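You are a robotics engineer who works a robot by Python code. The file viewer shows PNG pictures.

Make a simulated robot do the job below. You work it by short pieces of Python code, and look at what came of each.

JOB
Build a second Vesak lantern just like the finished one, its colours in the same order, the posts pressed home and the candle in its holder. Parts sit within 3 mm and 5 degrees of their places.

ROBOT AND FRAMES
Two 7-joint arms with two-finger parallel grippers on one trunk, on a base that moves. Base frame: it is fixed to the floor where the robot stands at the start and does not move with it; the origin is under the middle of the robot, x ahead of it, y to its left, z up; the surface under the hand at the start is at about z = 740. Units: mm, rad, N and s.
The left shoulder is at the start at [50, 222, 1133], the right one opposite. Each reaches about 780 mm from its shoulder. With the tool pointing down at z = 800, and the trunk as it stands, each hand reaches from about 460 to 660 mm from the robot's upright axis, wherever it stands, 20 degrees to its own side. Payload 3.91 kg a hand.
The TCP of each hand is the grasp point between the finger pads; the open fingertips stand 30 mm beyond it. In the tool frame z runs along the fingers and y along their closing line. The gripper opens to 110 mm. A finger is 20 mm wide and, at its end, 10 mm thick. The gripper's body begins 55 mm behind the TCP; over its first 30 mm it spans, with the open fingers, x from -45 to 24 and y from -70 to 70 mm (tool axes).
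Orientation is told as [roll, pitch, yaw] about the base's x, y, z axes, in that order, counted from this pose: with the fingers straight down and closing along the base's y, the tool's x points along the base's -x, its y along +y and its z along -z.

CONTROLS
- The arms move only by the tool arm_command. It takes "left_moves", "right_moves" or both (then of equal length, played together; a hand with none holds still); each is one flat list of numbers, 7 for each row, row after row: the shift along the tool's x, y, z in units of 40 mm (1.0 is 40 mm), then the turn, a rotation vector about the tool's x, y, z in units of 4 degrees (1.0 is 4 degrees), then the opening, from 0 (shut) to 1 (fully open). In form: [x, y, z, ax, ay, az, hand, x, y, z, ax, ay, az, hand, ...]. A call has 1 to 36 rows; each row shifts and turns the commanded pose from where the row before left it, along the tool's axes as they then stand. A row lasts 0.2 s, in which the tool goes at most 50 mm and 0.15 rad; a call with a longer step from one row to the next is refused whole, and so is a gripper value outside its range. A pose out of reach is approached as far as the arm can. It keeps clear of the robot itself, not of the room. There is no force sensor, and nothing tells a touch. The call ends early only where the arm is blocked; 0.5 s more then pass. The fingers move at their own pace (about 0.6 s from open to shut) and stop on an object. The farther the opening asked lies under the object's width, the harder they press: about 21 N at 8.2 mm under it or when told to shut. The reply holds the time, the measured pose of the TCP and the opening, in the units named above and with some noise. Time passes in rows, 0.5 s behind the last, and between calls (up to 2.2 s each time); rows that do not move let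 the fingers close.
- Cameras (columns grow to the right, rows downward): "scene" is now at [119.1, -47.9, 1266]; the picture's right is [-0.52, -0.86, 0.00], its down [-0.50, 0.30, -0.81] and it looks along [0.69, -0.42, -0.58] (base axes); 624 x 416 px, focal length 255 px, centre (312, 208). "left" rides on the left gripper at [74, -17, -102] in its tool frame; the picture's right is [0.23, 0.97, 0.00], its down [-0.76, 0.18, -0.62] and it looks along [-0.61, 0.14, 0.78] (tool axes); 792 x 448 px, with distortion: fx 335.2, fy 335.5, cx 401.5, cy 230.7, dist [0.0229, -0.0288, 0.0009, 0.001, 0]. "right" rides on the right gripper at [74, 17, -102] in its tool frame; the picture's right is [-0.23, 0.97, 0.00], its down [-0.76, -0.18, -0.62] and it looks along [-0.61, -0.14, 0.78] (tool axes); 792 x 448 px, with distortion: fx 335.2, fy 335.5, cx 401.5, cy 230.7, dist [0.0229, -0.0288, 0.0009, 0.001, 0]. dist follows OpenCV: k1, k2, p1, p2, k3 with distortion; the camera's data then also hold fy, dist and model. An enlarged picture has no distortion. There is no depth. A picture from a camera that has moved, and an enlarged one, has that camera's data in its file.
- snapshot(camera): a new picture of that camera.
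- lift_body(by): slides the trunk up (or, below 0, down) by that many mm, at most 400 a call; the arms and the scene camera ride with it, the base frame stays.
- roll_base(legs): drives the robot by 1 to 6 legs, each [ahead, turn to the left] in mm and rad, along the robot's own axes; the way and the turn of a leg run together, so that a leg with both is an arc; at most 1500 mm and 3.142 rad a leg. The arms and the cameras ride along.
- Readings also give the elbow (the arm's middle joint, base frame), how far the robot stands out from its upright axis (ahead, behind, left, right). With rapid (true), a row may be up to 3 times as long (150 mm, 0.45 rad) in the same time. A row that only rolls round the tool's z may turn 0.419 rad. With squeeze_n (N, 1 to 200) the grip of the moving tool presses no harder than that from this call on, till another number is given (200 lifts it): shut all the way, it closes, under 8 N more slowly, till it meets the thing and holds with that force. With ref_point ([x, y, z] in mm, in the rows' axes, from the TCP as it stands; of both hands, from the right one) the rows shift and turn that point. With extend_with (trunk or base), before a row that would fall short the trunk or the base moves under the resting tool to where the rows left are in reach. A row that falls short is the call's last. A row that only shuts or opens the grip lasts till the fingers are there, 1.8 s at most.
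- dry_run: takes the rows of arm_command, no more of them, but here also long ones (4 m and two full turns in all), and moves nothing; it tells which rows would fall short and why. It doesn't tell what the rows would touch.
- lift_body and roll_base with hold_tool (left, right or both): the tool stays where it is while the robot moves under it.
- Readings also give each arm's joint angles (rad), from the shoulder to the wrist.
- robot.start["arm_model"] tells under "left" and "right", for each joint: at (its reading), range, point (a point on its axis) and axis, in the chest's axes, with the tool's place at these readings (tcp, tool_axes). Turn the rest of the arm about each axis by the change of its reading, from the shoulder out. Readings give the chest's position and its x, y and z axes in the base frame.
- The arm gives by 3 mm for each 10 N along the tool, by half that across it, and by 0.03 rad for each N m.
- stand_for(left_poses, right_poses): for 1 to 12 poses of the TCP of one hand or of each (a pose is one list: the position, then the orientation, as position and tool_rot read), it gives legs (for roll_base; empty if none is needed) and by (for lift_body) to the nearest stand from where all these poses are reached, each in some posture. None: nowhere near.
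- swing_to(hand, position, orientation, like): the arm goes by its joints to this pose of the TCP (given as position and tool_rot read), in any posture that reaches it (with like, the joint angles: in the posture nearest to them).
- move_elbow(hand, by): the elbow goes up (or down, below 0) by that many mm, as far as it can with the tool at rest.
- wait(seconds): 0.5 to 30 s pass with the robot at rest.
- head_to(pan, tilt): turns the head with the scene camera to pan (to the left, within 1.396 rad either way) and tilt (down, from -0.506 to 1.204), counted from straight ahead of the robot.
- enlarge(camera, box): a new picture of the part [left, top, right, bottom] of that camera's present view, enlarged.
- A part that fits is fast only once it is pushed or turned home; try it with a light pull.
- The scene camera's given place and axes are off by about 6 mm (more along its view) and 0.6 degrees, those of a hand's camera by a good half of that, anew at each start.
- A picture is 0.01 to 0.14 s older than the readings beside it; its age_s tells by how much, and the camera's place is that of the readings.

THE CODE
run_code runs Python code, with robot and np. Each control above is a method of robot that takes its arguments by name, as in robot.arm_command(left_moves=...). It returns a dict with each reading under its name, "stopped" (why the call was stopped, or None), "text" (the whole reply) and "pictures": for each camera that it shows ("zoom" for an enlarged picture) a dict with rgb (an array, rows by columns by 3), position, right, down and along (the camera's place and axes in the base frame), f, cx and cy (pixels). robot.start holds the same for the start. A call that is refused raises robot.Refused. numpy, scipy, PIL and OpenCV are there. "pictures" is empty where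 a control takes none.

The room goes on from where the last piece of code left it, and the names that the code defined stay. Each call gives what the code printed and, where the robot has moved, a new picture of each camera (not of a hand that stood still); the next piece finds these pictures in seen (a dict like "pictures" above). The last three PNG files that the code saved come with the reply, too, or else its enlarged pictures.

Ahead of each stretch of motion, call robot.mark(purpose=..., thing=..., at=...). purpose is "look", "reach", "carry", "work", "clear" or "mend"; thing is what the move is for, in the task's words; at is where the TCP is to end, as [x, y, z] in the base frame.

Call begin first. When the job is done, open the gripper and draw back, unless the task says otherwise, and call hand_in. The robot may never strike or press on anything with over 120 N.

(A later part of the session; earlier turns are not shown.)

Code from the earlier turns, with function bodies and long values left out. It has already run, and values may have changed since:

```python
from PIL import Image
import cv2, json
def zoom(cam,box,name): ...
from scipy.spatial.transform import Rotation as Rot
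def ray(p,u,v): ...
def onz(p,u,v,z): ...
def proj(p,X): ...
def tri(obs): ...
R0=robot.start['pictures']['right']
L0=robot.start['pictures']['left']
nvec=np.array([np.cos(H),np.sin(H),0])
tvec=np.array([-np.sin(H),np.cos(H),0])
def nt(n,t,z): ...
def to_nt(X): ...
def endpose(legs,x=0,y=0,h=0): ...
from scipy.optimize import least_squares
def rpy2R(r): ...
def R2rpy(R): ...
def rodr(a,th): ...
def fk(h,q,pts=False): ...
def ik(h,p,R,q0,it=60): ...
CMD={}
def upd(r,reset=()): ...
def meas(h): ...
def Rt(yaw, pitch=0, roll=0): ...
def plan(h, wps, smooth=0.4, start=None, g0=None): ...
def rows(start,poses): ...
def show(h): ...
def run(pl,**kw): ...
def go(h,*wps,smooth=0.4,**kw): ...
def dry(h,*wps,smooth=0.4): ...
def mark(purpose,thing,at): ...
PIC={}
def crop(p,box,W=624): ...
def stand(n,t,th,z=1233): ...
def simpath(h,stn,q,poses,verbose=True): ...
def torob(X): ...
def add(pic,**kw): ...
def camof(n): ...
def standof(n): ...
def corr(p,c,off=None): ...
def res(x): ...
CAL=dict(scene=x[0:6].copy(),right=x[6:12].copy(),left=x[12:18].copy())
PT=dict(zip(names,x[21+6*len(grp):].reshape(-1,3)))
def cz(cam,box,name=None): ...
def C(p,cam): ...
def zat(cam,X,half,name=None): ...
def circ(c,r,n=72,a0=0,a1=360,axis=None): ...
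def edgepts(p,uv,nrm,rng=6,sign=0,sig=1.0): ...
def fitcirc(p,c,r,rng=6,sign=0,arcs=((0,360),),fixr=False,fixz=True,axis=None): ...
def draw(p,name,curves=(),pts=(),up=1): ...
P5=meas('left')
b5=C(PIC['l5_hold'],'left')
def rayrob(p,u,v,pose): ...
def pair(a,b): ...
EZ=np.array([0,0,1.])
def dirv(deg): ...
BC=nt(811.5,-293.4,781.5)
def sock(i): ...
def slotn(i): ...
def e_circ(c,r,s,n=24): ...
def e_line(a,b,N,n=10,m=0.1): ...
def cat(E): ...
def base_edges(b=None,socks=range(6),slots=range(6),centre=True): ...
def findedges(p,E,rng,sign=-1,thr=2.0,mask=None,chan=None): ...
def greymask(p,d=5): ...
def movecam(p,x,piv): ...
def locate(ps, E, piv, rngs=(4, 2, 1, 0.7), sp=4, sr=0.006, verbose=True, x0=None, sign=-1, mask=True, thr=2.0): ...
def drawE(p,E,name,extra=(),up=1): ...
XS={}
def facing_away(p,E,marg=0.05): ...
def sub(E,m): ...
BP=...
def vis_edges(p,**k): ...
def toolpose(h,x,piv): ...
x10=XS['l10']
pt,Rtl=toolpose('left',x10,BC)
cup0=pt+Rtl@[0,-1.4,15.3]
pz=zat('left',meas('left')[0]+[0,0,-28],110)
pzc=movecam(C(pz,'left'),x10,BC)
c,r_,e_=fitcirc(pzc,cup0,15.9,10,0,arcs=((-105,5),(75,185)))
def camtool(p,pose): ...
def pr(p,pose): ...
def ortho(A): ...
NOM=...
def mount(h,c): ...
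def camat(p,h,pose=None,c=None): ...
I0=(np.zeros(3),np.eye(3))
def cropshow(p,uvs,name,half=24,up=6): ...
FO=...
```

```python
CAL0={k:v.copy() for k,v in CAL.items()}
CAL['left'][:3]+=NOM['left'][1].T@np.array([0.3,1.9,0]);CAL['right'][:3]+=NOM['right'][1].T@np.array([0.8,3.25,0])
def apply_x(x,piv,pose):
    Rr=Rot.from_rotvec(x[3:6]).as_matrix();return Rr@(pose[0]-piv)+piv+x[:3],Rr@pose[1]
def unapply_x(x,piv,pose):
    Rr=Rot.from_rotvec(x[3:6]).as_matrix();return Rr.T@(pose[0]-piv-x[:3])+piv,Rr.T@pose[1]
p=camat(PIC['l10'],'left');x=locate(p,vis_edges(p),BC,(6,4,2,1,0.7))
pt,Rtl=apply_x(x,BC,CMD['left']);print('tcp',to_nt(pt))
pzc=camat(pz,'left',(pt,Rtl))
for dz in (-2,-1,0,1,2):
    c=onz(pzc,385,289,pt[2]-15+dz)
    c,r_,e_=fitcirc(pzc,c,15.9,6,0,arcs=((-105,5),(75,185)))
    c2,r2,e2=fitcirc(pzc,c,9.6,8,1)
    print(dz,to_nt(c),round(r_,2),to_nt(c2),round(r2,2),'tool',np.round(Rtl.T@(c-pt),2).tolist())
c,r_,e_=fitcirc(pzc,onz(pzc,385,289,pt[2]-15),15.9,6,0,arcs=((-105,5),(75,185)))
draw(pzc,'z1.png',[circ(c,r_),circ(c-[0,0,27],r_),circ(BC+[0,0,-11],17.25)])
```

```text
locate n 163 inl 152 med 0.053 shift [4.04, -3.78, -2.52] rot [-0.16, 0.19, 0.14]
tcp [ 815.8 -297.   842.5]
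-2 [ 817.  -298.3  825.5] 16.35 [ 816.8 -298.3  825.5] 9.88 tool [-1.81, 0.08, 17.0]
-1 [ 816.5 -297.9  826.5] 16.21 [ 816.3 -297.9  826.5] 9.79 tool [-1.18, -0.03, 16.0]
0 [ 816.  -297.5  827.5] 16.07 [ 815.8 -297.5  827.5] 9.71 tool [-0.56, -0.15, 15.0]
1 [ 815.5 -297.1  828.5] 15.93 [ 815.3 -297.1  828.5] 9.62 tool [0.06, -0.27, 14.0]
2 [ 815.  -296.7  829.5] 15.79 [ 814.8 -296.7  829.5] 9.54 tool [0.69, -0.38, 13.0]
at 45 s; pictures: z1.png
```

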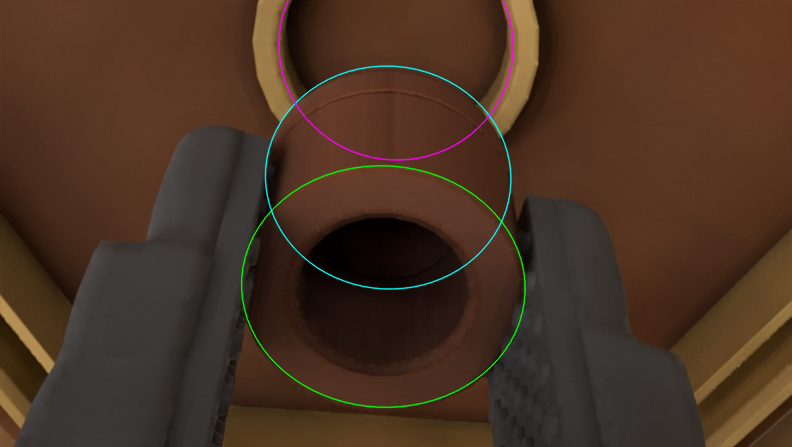

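```python
cup_t=np.array([-0.25,-0.2,14.5])
Rd=Rt(-50)
def want(h,x,piv,p,R): return unapply_x(x,piv,(np.array(p,float),R))
pd=np.r_[BC[:2],814]-Rd@[cup_t[0],cup_t[1],0]
pc,Rc=want('left',x,BC,pd,Rd)
mark('carry','candle holder',pc-[0,0,10])
r=go('left',dict(p=pc,R=Rc,v=70))
PIC['l11']=zat('left',BC,300)
p=camat(PIC['l11'],'left');x=locate(p,vis_edges(p),BC,(2,1,0.7),x0=x)
pt,Rtl=apply_x(x,BC,CMD['left']);print('cup centre - ring centre',to_nt(pt+Rtl@cup_t-BC))
pz=zat('left',pt+[0,0,-38],80);pzc=camat(pz,'left',(pt,Rtl))
c=pt+Rtl@cup_t
draw(pzc,'z1.png',[circ(c,16),circ(c-[0,0,26],16),circ(BC+[0,0,-11],17.25)])
zoom('scene',[215,155,295,215],'z2.png');
```

```text
left t 46.8 ntz [ 809.  -290.7  817.3] err(ntz) [ 1.6 -1.3  0.8] rot err deg [-0.36, 0.25, 0.41] w 29.0 elbow [ 757.   -53.  1161.1] chest z 1228.4 q [0.991, 1.223, -1.564, 1.407, 1.456, -1.005, 0.571] stopped None
locate n 148 inl 130 med 0.057 shift [4.62, -4.37, -2.26] rot [-0.26, 0.49, 0.19]
cup centre - ring centre [ 0.7 -0.6 18.3]
at 47 s; pictures: scene, left, z1.png, z2.png
```

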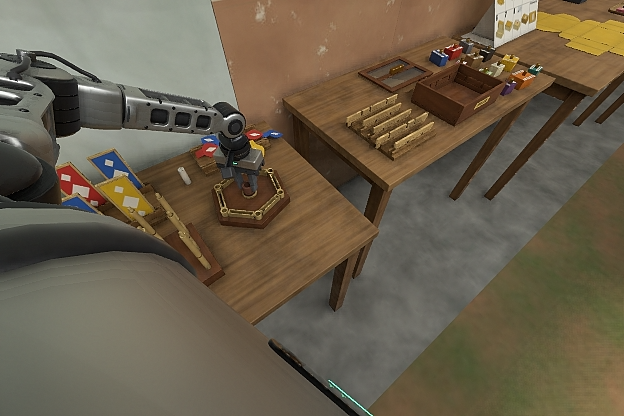

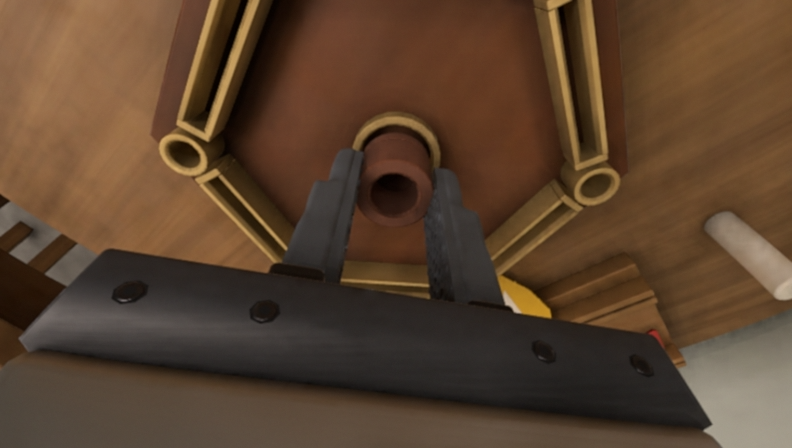

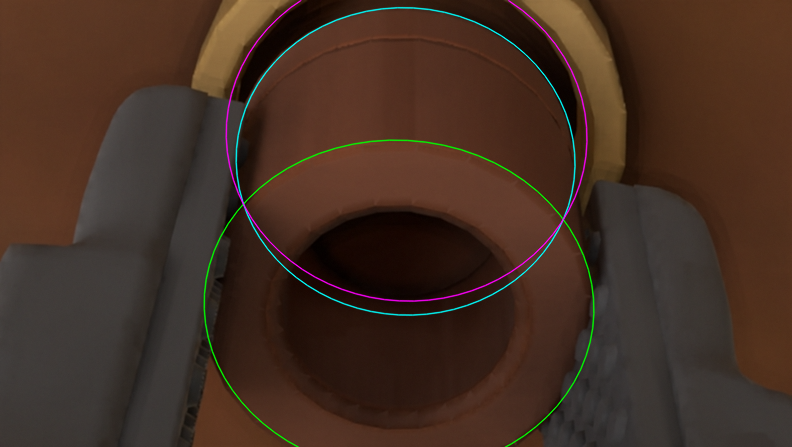

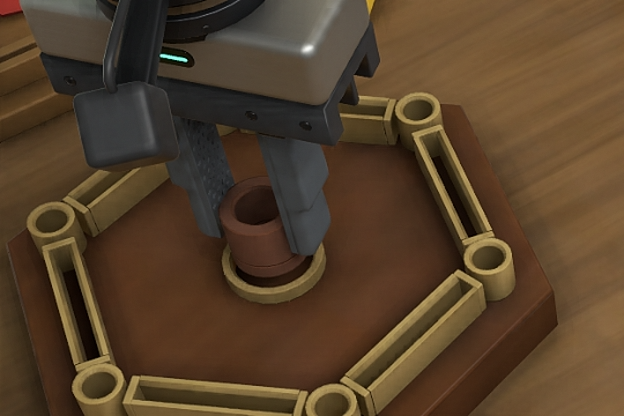

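```python
p0=CMD['left'][0];d=nt(-0.7,0.6,0)
r=go('left',dict(p=p0+d+[0,0,-2],v=20),dict(p=p0+d+[0,0,-10.8],v=25),smooth=0.2)
PIC['l12']=zat('left',BC,300)
p=camat(PIC['l12'],'left');x=locate(p,vis_edges(p),BC,(2,1,0.7),x0=x)
pt,Rtl=apply_x(x,BC,CMD['left']);print('cup centre - ring centre',to_nt(pt+Rtl@cup_t-BC))
pz=zat('left',pt+[0,0,-28],100);pzc=camat(pz,'left',(pt,Rtl))
c=pt+Rtl@cup_t
draw(pzc,'z1.png',[circ(c,16),circ(c-[0,0,26],16),circ(BC+[0,0,-11],17.25)])
zoom('scene',[215,155,295,215],'z2.png');
```

```text
left t 47.9 ntz [ 808.5 -289.   808.7] err(ntz) [ 1.8 -0.2  3. ] rot err deg [-0.28, 0.16, 0.41] w 29.0 elbow [ 754.   -54.6 1160.4] chest z 1228.6 q [0.974, 1.21, -1.567, 1.384, 1.454, -0.986, 0.567] stopped None
locate n 129 inl 105 med 0.092 shift [4.6, -4.41, -0.53] rot [0.03, 0.05, 0.41]
cup centre - ring centre [-0.2 -0.1  9.2]
at 48 s; pictures: scene, left, z1.png, z2.png
```

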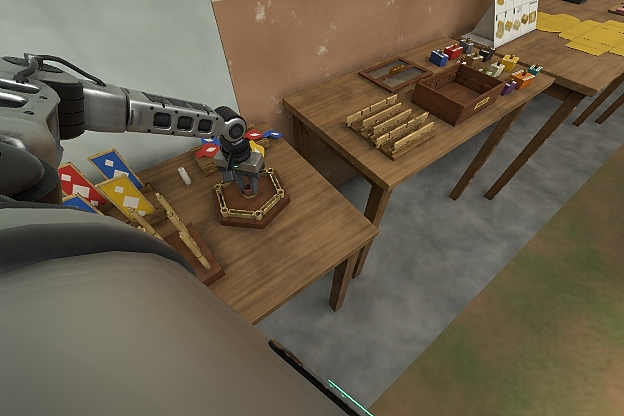

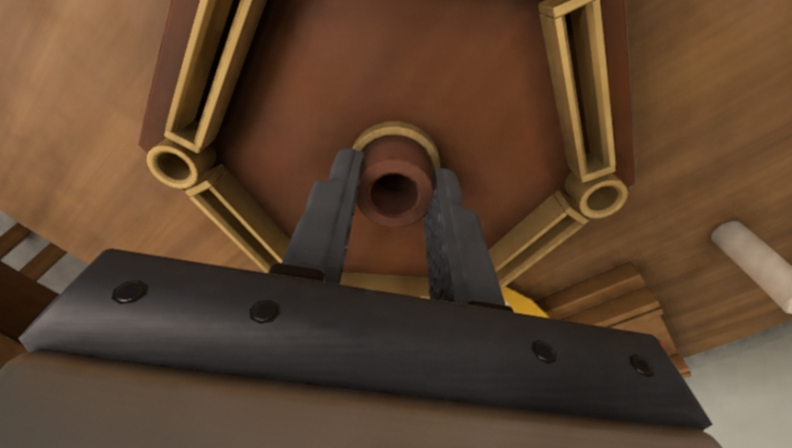

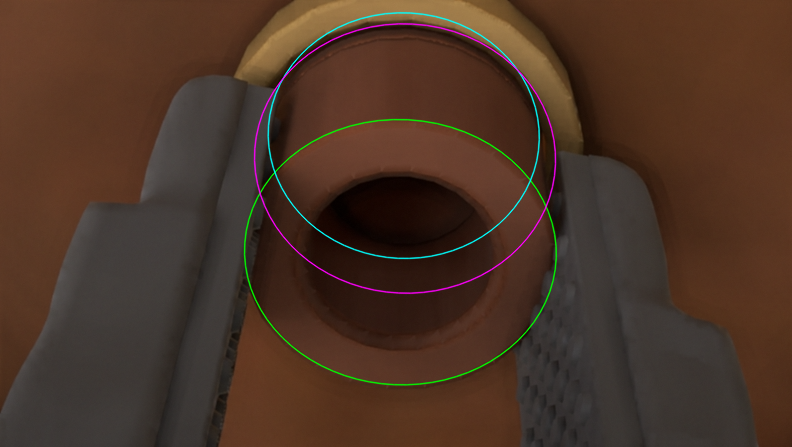

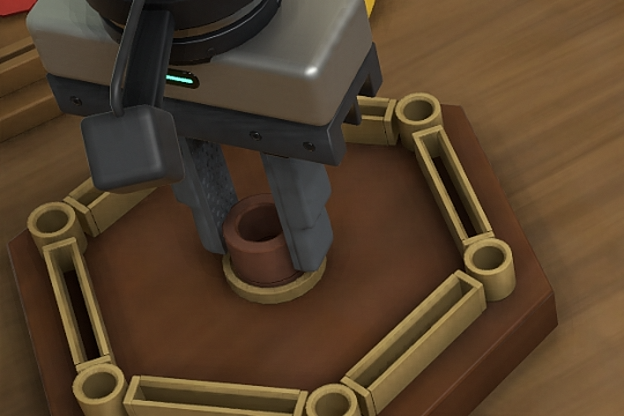

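```python
XB={'left':x.copy()};XB['left'][2]=-2.3;XB['left'][3:]=0
cand=PT['wick'].copy();cand[2]=800
mark('clear','candle holder',CMD['left'][0]+[0,0,60])
r=go('left',dict(g=0.41,T=0.1),smooth=0)
Rcand=Rt(0,12)
pc,_=want('left',XB['left'],BC,cand,Rcand)
p0=CMD['left'][0]
w=[dict(p=p0+[0,0,55],v=140),dict(p=pc+[0,0,75]-12*nvec,R=Rcand),dict(p=pc+[0,0,48]-8*nvec,v=120)]
dry('left',*w,dict(p=pc))
mark('reach','candle',pc)
r=go('left',*w)
PIC['l13']=seen_l=robot.snapshot(camera='left')['pictures']['left']
PIC['l13_c']=zat('left',cand-[0,0,25],110,'z1.png')
PIC['l13_p']=zoom('left',[0,40,330,300],'z2.png')
PIC['s13']=zoom('scene',[215,155,295,215],'z3.png');
```

```text
left t 48.8 ntz [ 807.7 -288.1  806.5] err(ntz) [1.1 0.7 0.8] rot err deg [-0.19, 0.24, 0.01] w 44.8 elbow [ 757.1  -57.6 1160.3] chest z 1228.4 q [0.97, 1.206, -1.567, 1.382, 1.452, -0.983, 0.564] stopped None
dry 14 every row is in reach
left t 51.7 ntz [ 971.5 -156.2  852.3] err(ntz) [0.2 0.1 2. ] rot err deg [-0.06, 0.43, 0.05] w 44.8 elbow [ 758.2    7.7 1194.2] chest z 1228.4 q [0.876, 1.454, -1.503, 1.129, 1.592, -0.85, 0.956] stopped None
at 52 s; pictures: scene, left, z1.png, z2.png, z3.png
```

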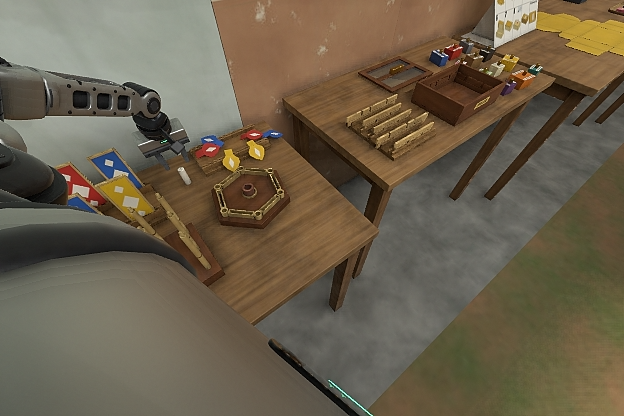

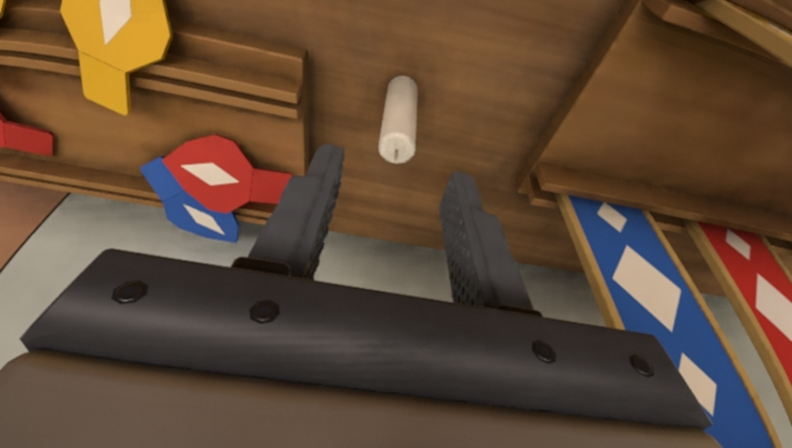

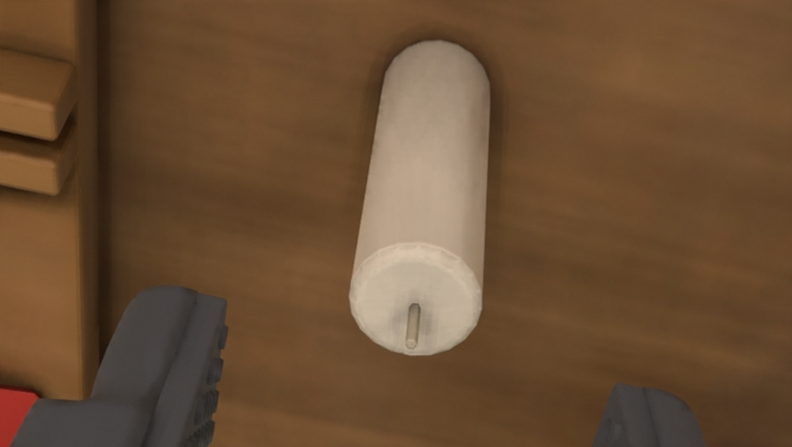

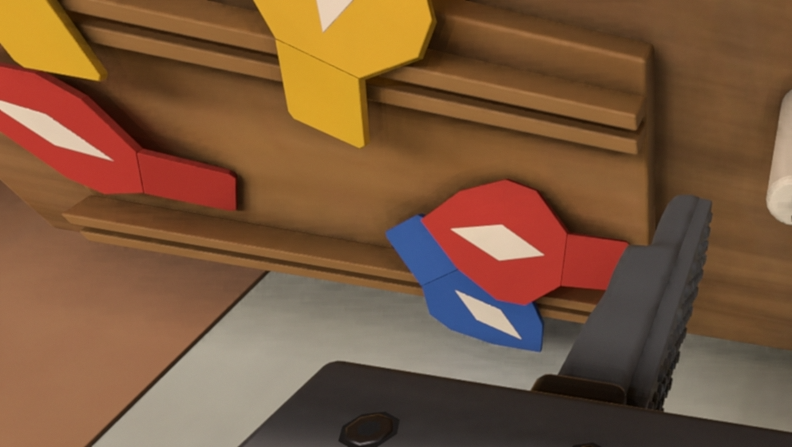

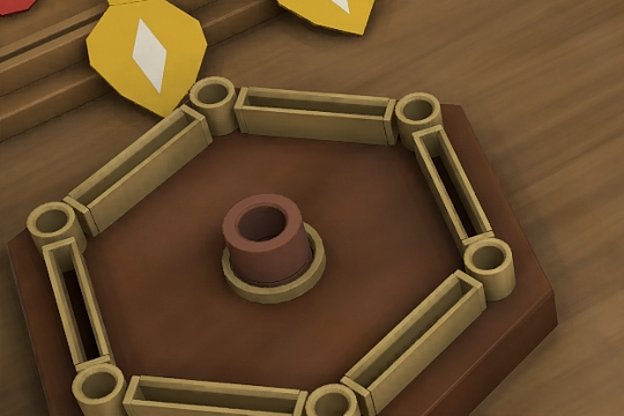

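```python
def e_cyl(p,c0,c1,r,n=14,s0=0.05,s1=0.95):
    a=(c1-c0)/np.linalg.norm(c1-c0);v=p['position']-c0;v=v-a*(v@a);d=np.linalg.norm(v);v/=d;w=np.cross(a,v);k=r/d
    E=[]
    for s in (1,-1):
        N=k*v+s*np.sqrt(1-k*k)*w;ss=np.linspace(s0,s1,n)
        E.append((c0+np.outer(ss,c1-c0)+r*N,np.tile(N,(n,1)),np.tile(a,(n,1))))
    return cat(E)
def e_arc(p,c,a,r,near,span=70,n=13,s=1):
    v=p['position']-c;v=v-a*(v@a);v/=np.linalg.norm(v);v=v*(1 if near else -1);w=np.cross(a,v)
    t=np.radians(np.linspace(-span,span,n));N=np.outer(np.cos(t),v)+np.outer(np.sin(t),w)
    return c+r*N,s*N,np.cross(N,a)
def fitmodel(ps,fE,x0,sig,rngs=(3,1.5,0.8),sign=-1,mask=True,thr=2.0,chan=None,verbose=True):
    if isinstance(ps,dict):ps=[ps]
    x0=np.array(x0,float);x=x0.copy();sig=np.array(sig,float);M=[greymask(p) if mask is True else (None if mask is False else mask) for p in ps]
    for rg in rngs:
        F=[]
        for p,m in zip(ps,M):
            E=fE(p,x);s=p['f']/((E[0].mean(0)-p['position'])@p['along']);F.append(findedges(p,E,max(2.5,rg*s),sign,thr,m,chan)+(s,))
        def er(x): return np.concatenate([((proj(p,fE(p,x)[0][ok])-e[ok])*n[ok]).sum(1)/s for p,(e,n,ok,s) in zip(ps,F)])
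        for it in range(3):
            wt=1/np.sqrt(1+(er(x)/max(0.1,rg/4))**2)
            x=least_squares(lambda x:np.r_[er(x)*wt/0.25,(x-x0)/sig],x,x_scale=sig,max_nfev=6).x
    r0=er(x)
    if verbose:print('fit n',len(r0),'inl',int((np.abs(r0)<0.3).sum()),'med',np.median(np.abs(r0)).round(3))
    return x
TZ=740.5
pose13=apply_x(XB['left'],BC,CMD['left'])
p=camat(PIC['l13_c'],'left',pose13)
def fc(p,x):
    c0=np.array([x[0],x[1],TZ]);c1=np.array([x[0],x[1],x[2]])
    return cat([e_cyl(p,c0,c1,x[3]),e_arc(p,c0,EZ,x[3],True),e_arc(p,c1,EZ,x[3],False)])
g=onz(p,415,300,800)
xc=fitmodel(p,fc,[g[0],g[1],800,9],[10,10,10,2],(5,3,1.5,0.8),mask=False);print(to_nt(xc[:3]),xc[3])
drawE(p,fc(p,xc),'z1.png')
```

```text
fit n 54 inl 54 med 0.04
[ 983.7 -161.1  796.8] 8.972447463881126
at 52 s; pictures: z1.png
```

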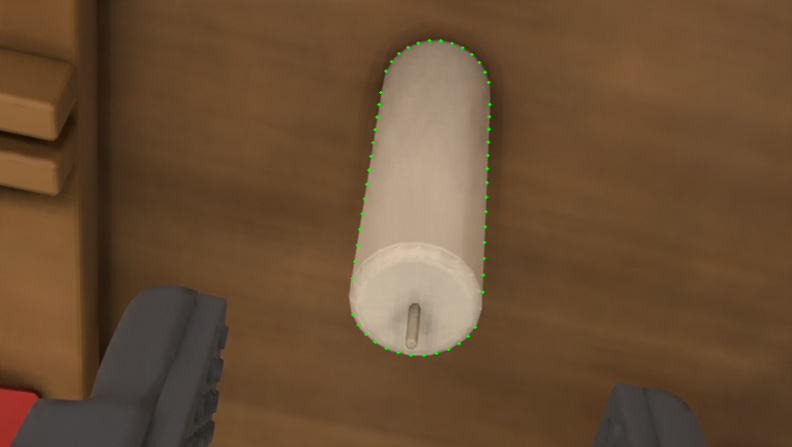

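```python
cg=np.array([xc[0],xc[1],800.])-3.5*nvec
pc,_=want('left',XB['left'],BC,cg,Rcand)
r=go('left',dict(p=pc+[0,0,20],v=110,g=0.33),dict(p=pc,v=60))
r=go('left',dict(g=0,T=0.1),smooth=0)
PIC['l14_p']=zoom('left',[0,60,330,300],'z2.png')
Rpl=Rt(-40,12)
cb_t=Rcand.T@(np.array([xc[0],xc[1],TZ])-cg)   # candle foot in the tool frame
pd=np.r_[BC[:2],790.7+12]-Rpl@cb_t
pc2,_=want('left',XB['left'],BC,pd,Rpl)
mark('carry','candle',pc2-[0,0,34])
r=go('left',dict(p=pc+[0,0,80],v=160),dict(p=pc2+[0,0,18],R=Rpl),dict(p=pc2,v=70))
PIC['l15']=zat('left',BC,300)
p=camat(PIC['l15'],'left');x=locate(p,vis_edges(p),BC,(3,2,1,0.7),x0=XB['left'])
pose=apply_x(x,BC,CMD['left'])
pz=zat('left',BC+[0,0,30],110);pzc=camat(pz,'left',pose)
def fc2(p,x):
    c0=x[:3];a=np.array([x[3],x[4],1]);a/=np.linalg.norm(a)
    return cat([e_cyl(p,c0,c0+a*56,9,s0=0.03,s1=0.5),e_arc(p,c0,a,9,True),e_arc(p,c0+a*56,a,9,False,40)])
f0=pose[0]+pose[1]@cb_t
xf=fitmodel(pzc,fc2,np.r_[f0,0,0],[2,2,1,.02,.02],(2,1,0.7));print('foot pred',to_nt(f0-BC),'fit',to_nt(xf[:3]-BC),np.degrees(xf[3:]))
ch,rh,_=fitcirc(pzc,BC+[0,0,9.2],16,8,0,arcs=((140-70,140+70),),fixr=True);print('holder',to_nt(ch-BC))
drawE(pzc,fc2(pzc,xf),'z1.png',[circ(ch,16,36),circ(ch,9.66,36)])
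zoom('scene',[215,150,295,210],'z3.png');
```

```text
left t 53.2 ntz [ 976.2 -155.6  802.8] err(ntz) [0.6 1.1 0.5] rot err deg [-0.28, 0.08, 0.06] w 36.2 elbow [ 759.5  -18.8 1165.6] chest z 1229.4 q [0.843, 1.319, -1.606, 0.944, 1.71, -0.728, 0.873] stopped None
left t 53.8 ntz [ 976.4 -155.5  803. ] err(ntz) [0.8 1.1 0.7] rot err deg [-0.28, 0.08, 0.06] w 16.7 elbow [ 759.5  -18.8 1165.6] chest z 1229.4 q [0.843, 1.319, -1.606, 0.946, 1.71, -0.728, 0.873] stopped None
left t 56.5 ntz [ 804.1 -285.8  864.7] err(ntz) [-0.1  0.9  0.2] rot err deg [0.11, 0.31, 0.21] w 16.7 elbow [ 760.4  -10.6 1189.4] chest z 1229.4 q [0.946, 1.391, -1.464, 1.71, 1.183, -0.962, 0.991] stopped None
locate n 184 inl 162 med 0.064 shift [3.5, -3.41, -2.17] rot [0.11, 0.44, 0.03]
fit n 36 inl 36 med 0.011
foot pred [-0.9  1.  21.4] fit [-1.3  0.7 21.3] [0.2 0.2]
holder [0.2 0.2 9.2]
at 57 s; pictures: scene, left, z2.png, z1.png, z3.png
```

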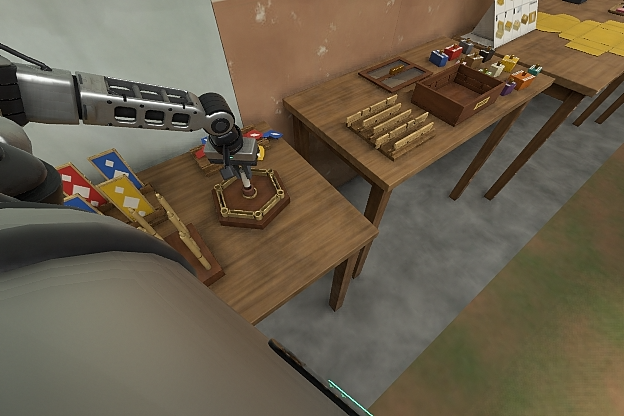

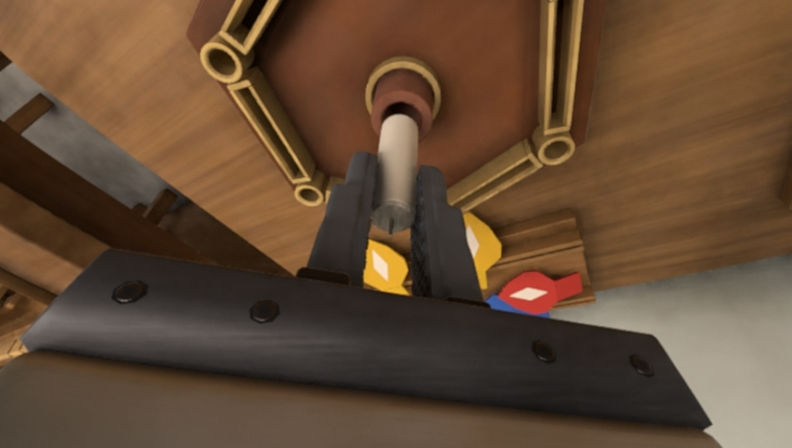

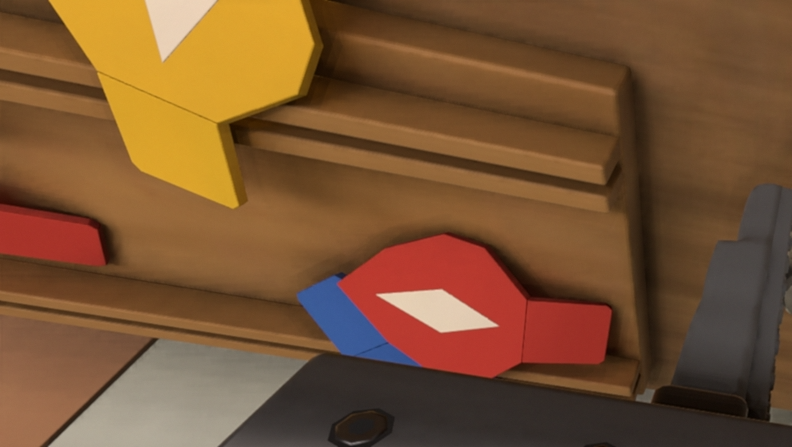

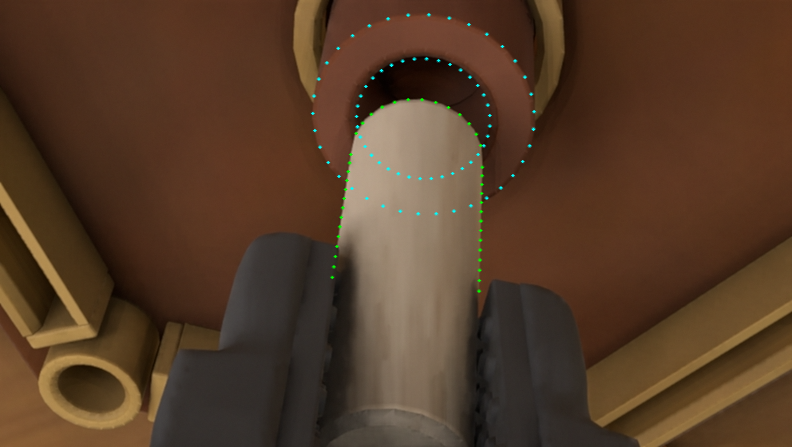

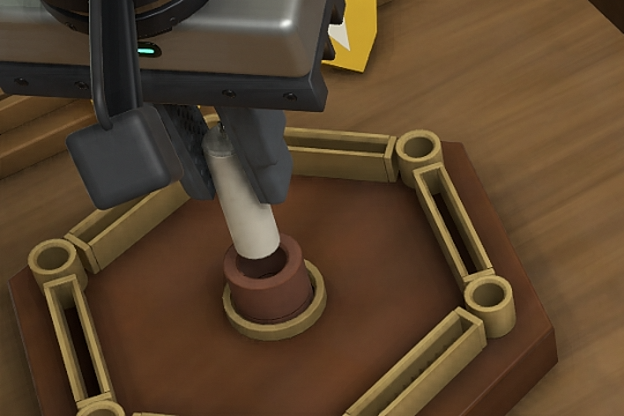

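```python
p0=CMD['left'][0];d=ch-xf[:3];d[2]=0
r=go('left',dict(p=p0+d+[0,0,-6],v=30),dict(p=p0+d+[0,0,-16],v=25),dict(p=p0+d+[0,0,-33],v=40),smooth=0.2)
PIC['l16']=zat('left',BC,320)
p=camat(PIC['l16'],'left');x=locate(p,vis_edges(p),BC,(3,2,1,0.7),x0=x)
pose=apply_x(x,BC,CMD['left'])
print('foot',to_nt(pose[0]+pose[1]@cb_t-BC))
zat('left',BC+[0,0,10],110,'z1.png');zoom('scene',[215,155,295,215],'z3.png');
```

```text
left t 58.2 ntz [ 806.8 -288.   835.9] err(ntz) [ 1.  -0.7  4.4] rot err deg [0.05, 0.06, 0.24] w 16.7 elbow [ 757.5  -20.2 1178. ] chest z 1229.1 q [1.002, 1.337, -1.604, 1.634, 1.173, -0.876, 1.011] stopped None
locate n 193 inl 169 med 0.065 shift [4.2, -4.17, 1.3] rot [0.11, 0.37, 0.1]
foot [ 1.1 -0.3 -8.2]
at 58 s; pictures: scene, left, z1.png, z3.png
```

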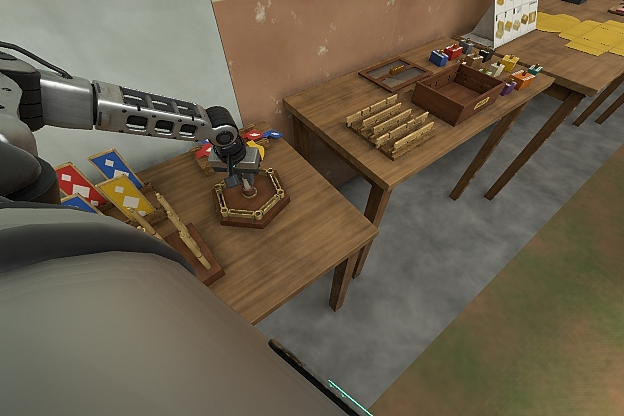

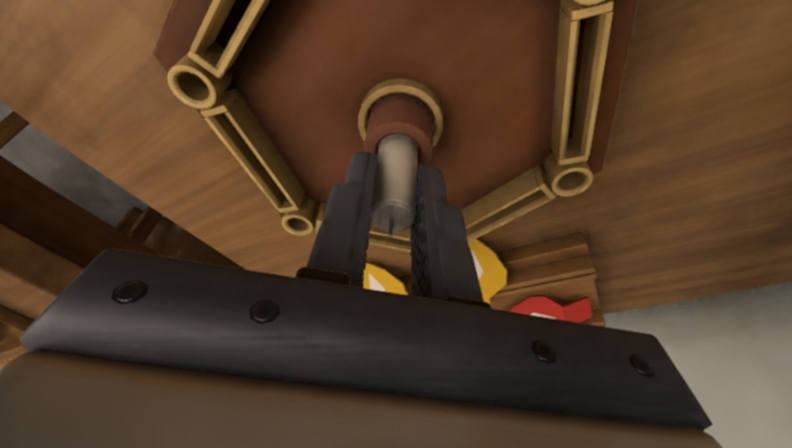

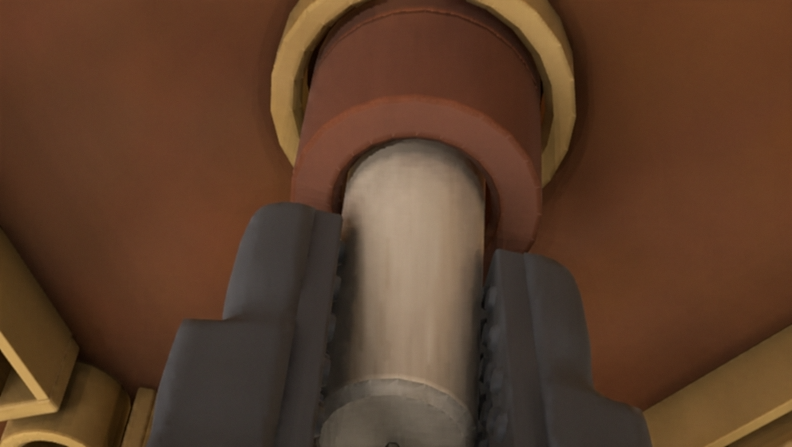

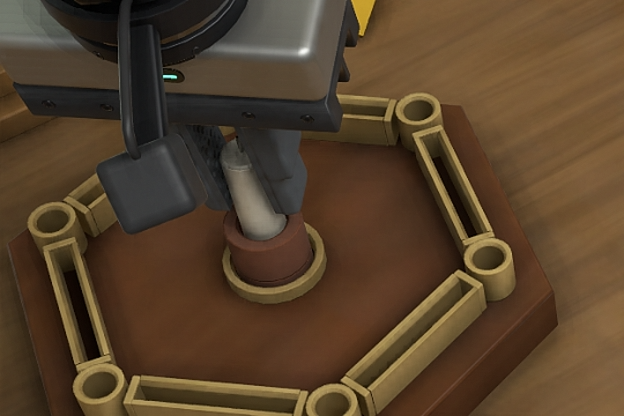

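```python
pb=camat(PIC['l5_hold'],'left',I0)
top=cup_t
for dep in (16,17,18,19,20):
    P=top+np.array([0,0,dep])+9.66*np.array([[np.cos(a),np.sin(a),0] for a in np.radians(np.arange(0,360,2))]);uv=proj(pb,P);print(dep,uv[:,1].max().round(1))
im=PIC['l5_hold']['rgb'].astype(float).sum(2);print(np.argmin(im[190:220,385:400].mean(1)-np.linspace(0,0,30))+190, im[195:215,385:400].mean(1).round())
```

```text
16 218.9
17 214.4
18 209.9
19 205.4
20 200.9
205 [85. 86. 86. 89. 90. 89. 90. 91. 76. 46. 40. 61. 77. 82. 83. 83. 86. 88. 89. 90.]
at 58 s; pictures: none, as the robot has not moved
```

```python
pose14=(cg.copy(),Rcand.copy())
p0=CMD['left'][0]
up=nt(800,-230,1100)
mark('clear','candle',up)
r=go('left',dict(g=0.3,T=0.1),smooth=0)
r=go('left',dict(p=p0+[0,0,60],v=150),dict(p=up,R=Rt(-40,0),v=220))
PIC['l17']=zat('left',BC,260)
p=camat(PIC['l17'],'left');x=locate(p,vis_edges(p),BC,(4,2,1,0.7),x0=XB['left'])
pose17=apply_x(x,BC,CMD['left'])
PIC['l17_p']=zat('left',nt(1030,-370,760),150,'z1.png')
PIC['l17_c']=zat('left',BC,66,'z2.png')
PIC['s17']=zoom('scene',[200,150,304,230],'z3.png')
PIC['s17_p']=zoom('scene',[186,115,290,185])
p=C(PIC['s17'],'scene');XS['s17']=locate(p,vis_edges(p),BC,(6,4,2,1.5))
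```

```text
left t 58.8 ntz [ 805.5 -287.4  831.9] err(ntz) [-0.2 -0.1  0.4] rot err deg [0.05, 0.06, 0.24] w 32.8 elbow [ 759.4  -25.  1178.3] chest z 1227.5 q [0.997, 1.335, -1.607, 1.63, 1.168, -0.867, 1.014] stopped None
left t 60.9 ntz [ 801.  -228.5 1100.8] err(ntz) [1.  1.5 0.8] rot err deg [-0.12, 0.03, 0.12] w 32.8 elbow [ 745.6   48.9 1238.1] chest z 1227.6 q [1.34, 1.634, -1.143, 1.85, 1.641, -1.754, 0.756] stopped None
locate n 327 inl 226 med 0.179 shift [3.72, -3.34, -1.76] rot [-0.22, 0.07, 0.01]
Traceback (most recent call last):
  File "code45", line 14, in <module>
    PIC['s17_p']=zoom('scene',[186,115,290,185])
                 ~~~~^^^^^^^^^^^^^^^^^^^^^^^^^^^
TypeError: zoom() missing 1 required positional argument: 'name'
at 61 s; pictures: scene, left, z1.png, z2.png, z3.png
```

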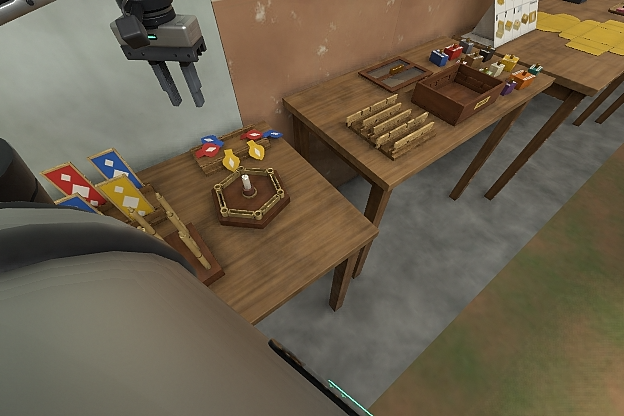

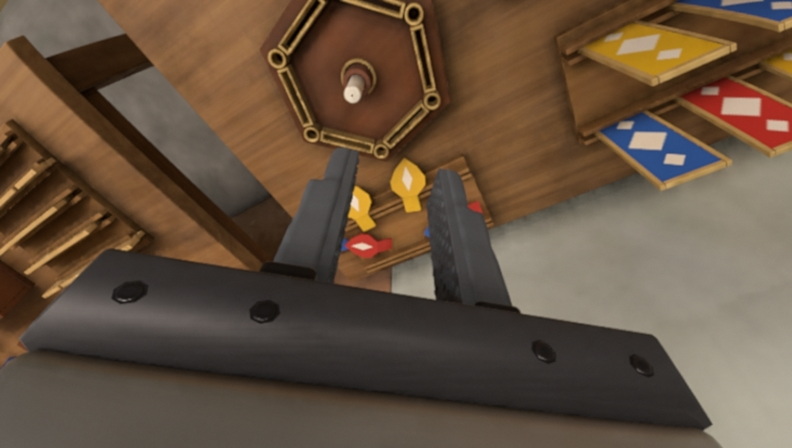

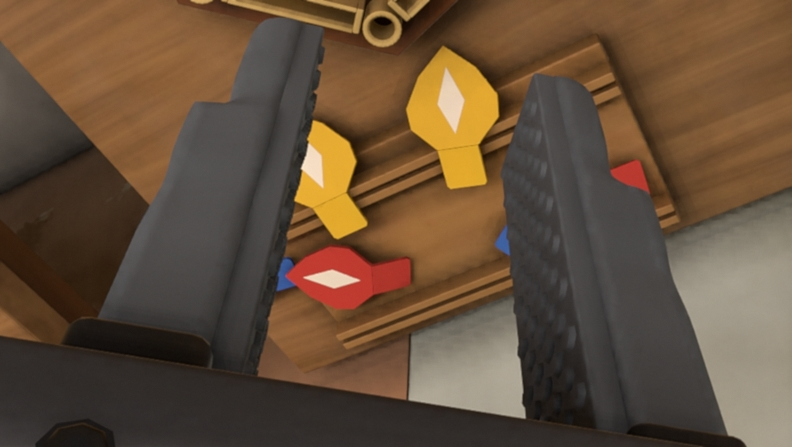

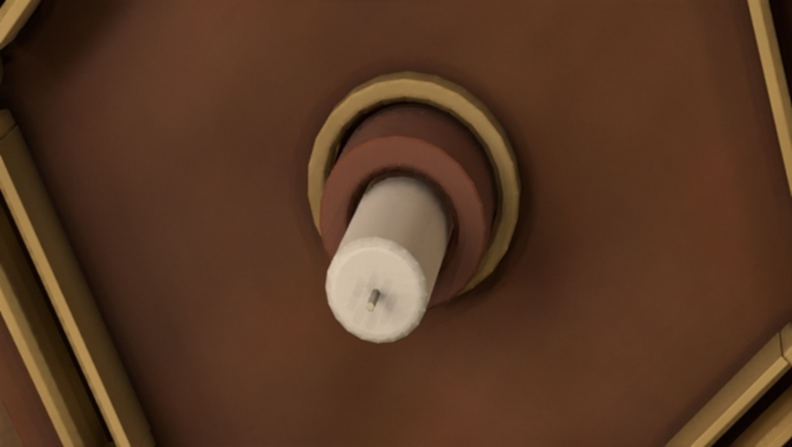

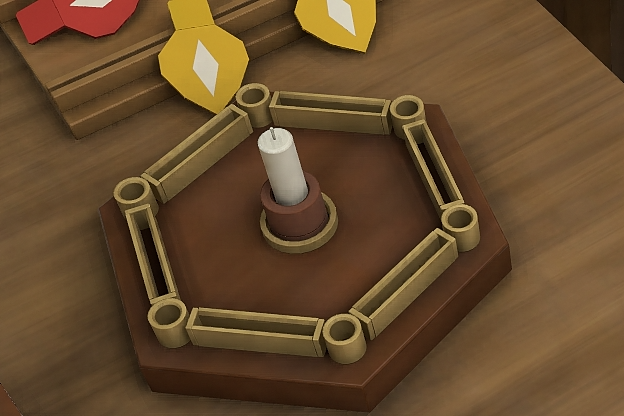

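```python
PIC['s17_p']=zoom('scene',[186,115,290,185],'z1.png')
p=C(PIC['s17'],'scene');XS['s17']=locate(p,vis_edges(p),BC,(6,4,2,1.5))
def C0(n): return corr(PIC[n],CAL0[camof(n)])
for v in ['l9_base','r7_base','r6_base','s3_base','r1_base','r3_base','s2_base']:
    p=movecam(C0(v),XS[v],BC);XS[v]=locate(C0(v),vis_edges(p),BC,(1.5,1,0.7),x0=XS[v])
PV={}
for n,v in [('l9_pet','l9_base'),('r7_pet','r7_base'),('r6_pet','r6_base'),('s3_pet','s3_base'),('r1_base','r1_base'),('r3_base','r3_base'),('s2_pet','s2_base'),('s17_p','s17')]:
    PV[n]=movecam(C0(n),XS[v],BC)
PV['l13_p']=camat(PIC['l13_p'],'left',pose13);PV['l14_p']=camat(PIC['l14_p'],'left',pose14);PV['l17_p']=camat(PIC['l17_p'],'left',pose17)
c17=camat(PIC['l17_c'],'left',pose17)
X,e=tri([(c17,373,305),(movecam(C0('s17'),XS['s17'],BC),272,129)]);print('wick',to_nt(X-BC),e)
# petal key points: tip, diamond tip-end, diamond stem-end, stem-end middle
KP={'py2':dict(r6_pet=[(345,83),(350,105),(364,176),(369,233)],r7_pet=[(429,172),(413,182),(368,208),(325,226)],s3_pet=[(431,317),(427,297),(414,240),(404,198)]),
 'py1':dict(l17_p=[(444,45),(447,68),(456,133),(467,187)],s3_pet=[(267,326),(270,309),(279,248),(282,204)],r3_base=[(377,290),(379,296),(384,335),(381,361)]),
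 'pr1':dict(l13_p=[(423,217),(451,229),(543,254),None],l14_p=[(338,283),(376,294),(498,326),(608,334)],s3_pet=[(248,175),(230,175),(173,175),(123,181)],r7_pet=[(348,331),(361,339),(383,374),(401,394)]),
 'pr2':dict(r6_pet=[(247,267),(268,273),(334,290),(382,288)],r7_pet=[(252,150),(254,167),(264,213),(279,246)],s3_pet=[(486,184),(469,178),(414,162),(363,162)],l17_p=[(285,276),(303,277),(362,281),(411,273)]),
 'pb1':dict(l13_p=[(542,350),(521,340),(455,290),(403,224)],s3_pet=[(172,103),(187,110),(227,134),(263,169)],r7_pet=[(303,386),(308,378),(323,350),(338,315)],l9_pet=[(490,292),(475,293),(427,298),(383,298)]),
 'pb2':dict(r6_pet=[(114,247),(135,252),(199,266),(258,264)],r7_pet=[(213,34),(217,52),(234,110),(258,153)],s3_pet=[(588,214),(573,209),(525,190),(478,189)])}
K3={}
for n,d in KP.items():
    K3[n]=[]
    for k in range(4):
        X,e=tri([(PV[v],*uv[k]) for v,uv in d.items() if uv[k] is not None]);K3[n].append(X)
    t,d1,d2,s=K3[n];u=(t-d2)/np.linalg.norm(t-d2);v=s-d2;al=v@u;perp=v-al*u
    print(n,[to_nt(X).round(1).tolist() for X in K3[n]],'len',np.linalg.norm(t-d2).round(1),np.linalg.norm(d1-d2).round(1),'stem along',al.round(1),'perp',to_nt(perp),'bearing',np.degrees(np.arctan2(u@tvec,u@nvec)).round(),'pitch',np.degrees(np.arcsin(u[2])).round())
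```

```text
locate n 333 inl 293 med 0.09 shift [4.26, -1.58, -2.12] rot [-0.01, 0.08, -0.09]
locate n 295 inl 248 med 0.09 shift [5.91, -2.46, -1.94] rot [0.1, 0.11, -0.16]
locate n 226 inl 212 med 0.065 shift [0.78, -6.15, -1.46] rot [-0.06, 0.08, -0.34]
locate n 286 inl 262 med 0.067 shift [2.21, -1.15, -0.21] rot [0.0, 0.05, -0.18]
locate n 356 inl 323 med 0.068 shift [2.98, -0.38, -1.63] rot [-0.03, 0.04, -0.06]
locate n 337 inl 312 med 0.059 shift [-0.23, 1.21, -1.52] rot [-0.04, 0.14, -0.12]
locate n 343 inl 314 med 0.073 shift [1.68, 0.38, -1.14] rot [0.19, 0.08, -0.11]
locate n 333 inl 301 med 0.072 shift [2.07, 0.04, -1.26] rot [-0.06, 0.09, -0.07]
wick [ 0.6 -0.2 58.3] [0.4, 0.4]
py2 [[939.4, -400.3, 740.5], [950.3, -399.4, 746.7], [984.0, -397.2, 762.7], [1016.0, -397.4, 770.2]] len 49.9 37.4 stem along -31.9 perp [ 3.5 -2.2 -6.7] bearing -176.0 pitch -26.0
py1 [[944.8, -298.5, 740.5], [953.3, -300.8, 745.4], [984.0, -310.5, 766.5], [1015.8, -318.5, 772.4]] len 48.6 38.5 stem along -30.8 perp [  6.9  -0.3 -10.6] bearing 163.0 pitch -32.0
pr1 [[1058.2, -305.7, 763.1], [1057.2, -293.7, 764.4], [1059.7, -256.4, 766.6], [1066.4, -224.4, 757.9]] len 49.4 37.4 stem along -31.5 perp [  5.8   0.6 -10.9] bearing -92.0 pitch -4.0
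pr2 [[1035.6, -460.6, 758.2], [1040.8, -449.9, 760.0], [1058.6, -416.2, 762.0], [1071.7, -386.8, 754.5]] len 50.2 38.1 stem along -31.5 perp [-1.3  1.6 -9.9] bearing -117.0 pitch -4.0
pb1 [[1129.5, -266.7, 768.3], [1118.9, -274.1, 770.3], [1089.3, -296.6, 770.6], [1065.9, -317.5, 758.9]] len 50.1 37.2 stem along -30.6 perp [  1.2  -2.6 -13.2] bearing 37.0 pitch -3.0
pb2 [[1023.0, -531.7, 735.7], [1026.2, -521.1, 739.0], [1033.0, -487.0, 752.5], [1036.7, -455.4, 754.4]] len 48.8 37.3 stem along -30.3 perp [-2.6  3.8 -8.5] bearing -103.0 pitch -20.0
at 61 s; pictures: z1.png
```

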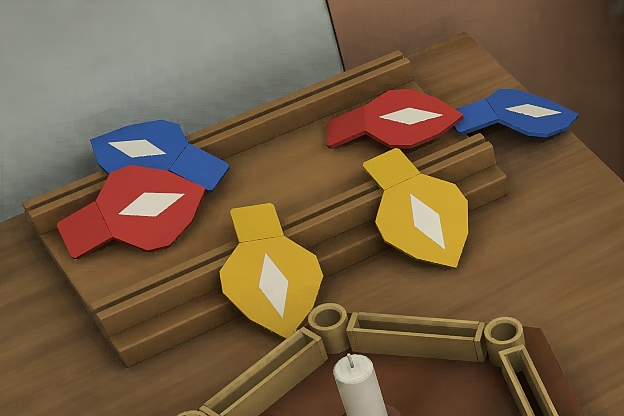

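```python
# petal frame: origin at the joint (mid thickness), X=width, Z=stem axis upward, Y=outward (lean side); X = Y x Z
PP=dict(a0=11.5,a1=21.,v1=10.,a2=26.,v2=24.,a3=19.,v3=42.,v4=57.,d0=7.5,d1=45.,dv=26.,dw=8.,Ls=25.,sw=11.,bend=0.38,th=3.)
def leafaxes(b): return np.array([0,np.sin(b['bend']),np.cos(b['bend'])]),np.array([0,np.cos(b['bend']),-np.sin(b['bend'])])
def petal_polys(b=None):
    b=b or PP;l,ln=leafaxes(b);ex=np.array([1.,0,0])
    half=[(b['a0'],0),(b['a1'],b['v1']),(b['a2'],b['v2']),(b['a3'],b['v3'])]
    o=half+[(0,b['v4'])]+[(-a,v) for a,v in half[::-1]]
    leaf=np.array([a*ex+v*l for a,v in o])
    dia=np.array([a*ex+v*l for a,v in [(0,b['d0']),(b['dw'],b['dv']),(0,b['d1']),(-b['dw'],b['dv'])]])
    stem=np.array([[-b['sw'],0,0],[-b['sw'],0,-b['Ls']],[b['sw'],0,-b['Ls']],[b['sw'],0,0]])
    return leaf,dia,stem,ln
def petal_edges(p,pos,R,b=None,n=4,parts=(1,1,1)):
    b=b or PP;leaf,dia,stem,ln=petal_polys(b);cam=R.T@(p['position']-pos);E=[]
    for use,poly,nrm,closed,isd in zip(parts,(leaf,dia,stem),(ln,ln,np.array([0,1.,0])),(False,True,False),(0,1,0)):
        if not use: continue
        cen=poly.mean(0);side=np.sign((cam-cen)@nrm)
        for i in range(len(poly)-(0 if closed else 1)):
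            a,c=poly[i],poly[(i+1)%len(poly)];N=np.cross(c-a,nrm);N/=np.linalg.norm(N)
            if N@(a-cen)<0:N=-N
            s=side*(b['th']/2+0.15) if isd else (side if (cam-(a+c)/2)@N<0 else -side)*b['th']/2
            E.append(e_line(a+s*nrm,c+s*nrm,N,n+(2 if isd else 0),0.18))
    E=cat(E);return E[0]@R.T+pos,E[1]@R.T,E[2]@R.T
def x2pose(x,base): return base[0]+x[:3],Rot.from_rotvec(x[3:6]).as_matrix()@base[1]
PET={}
for n in K3:
    t,d1,d2,s=K3[n];u=(t-d2)/np.linalg.norm(t-d2);w=np.cross(u,EZ);w/=np.linalg.norm(w);dn=np.cross(u,w)
    if dn[2]>0:dn=-dn
    Z=u*np.cos(0.38)-dn*np.sin(0.38);Y=dn*np.cos(0.38)+u*np.sin(0.38)
    PET[n]=(d2-7.5*u+1.5*dn,np.array([np.cross(Y,Z),Y,Z]).T)
VW={'py1':['l17_p','s3_pet','r3_base','r1_base','s17_p','l13_p','l14_p'],'py2':['r6_pet','r7_pet','s3_pet','r1_base','s17_p'],'pr1':['l13_p','l14_p','s3_pet','r7_pet','l9_pet','s17_p','r3_base'],
    'pr2':['r6_pet','r7_pet','s3_pet','l17_p','s17_p','l13_p'],'pb1':['l13_p','s3_pet','r7_pet','l9_pet','s17_p','r3_base'],'pb2':['r6_pet','r7_pet','s3_pet','s17_p']}
for n in PET:
    x=fitmodel([PV[v] for v in VW[n]],lambda p,x:petal_edges(p,*x2pose(x,PET[n])),np.zeros(6),[5,5,5,.3,.3,.3],(3,2.5,2,1.5),sign=0,mask=False,thr=4)
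    PET[n]=x2pose(x,PET[n])
def drawpets(v,name,up=1):
    p=PV[v];drawE(p,cat([petal_edges(p,*PET[n]) for n in PET]),name,up=up)
drawpets('l13_p','z1.png');drawpets('r6_pet','z2.png');drawpets('s17_p','z3.png',2)
```

```text
fit n 299 inl 166 med 0.257
fit n 362 inl 162 med 0.368
fit n 430 inl 209 med 0.317
fit n 353 inl 182 med 0.292
fit n 336 inl 191 med 0.254
fit n 251 inl 152 med 0.242
at 61 s; pictures: z1.png, z2.png, z3.png
```

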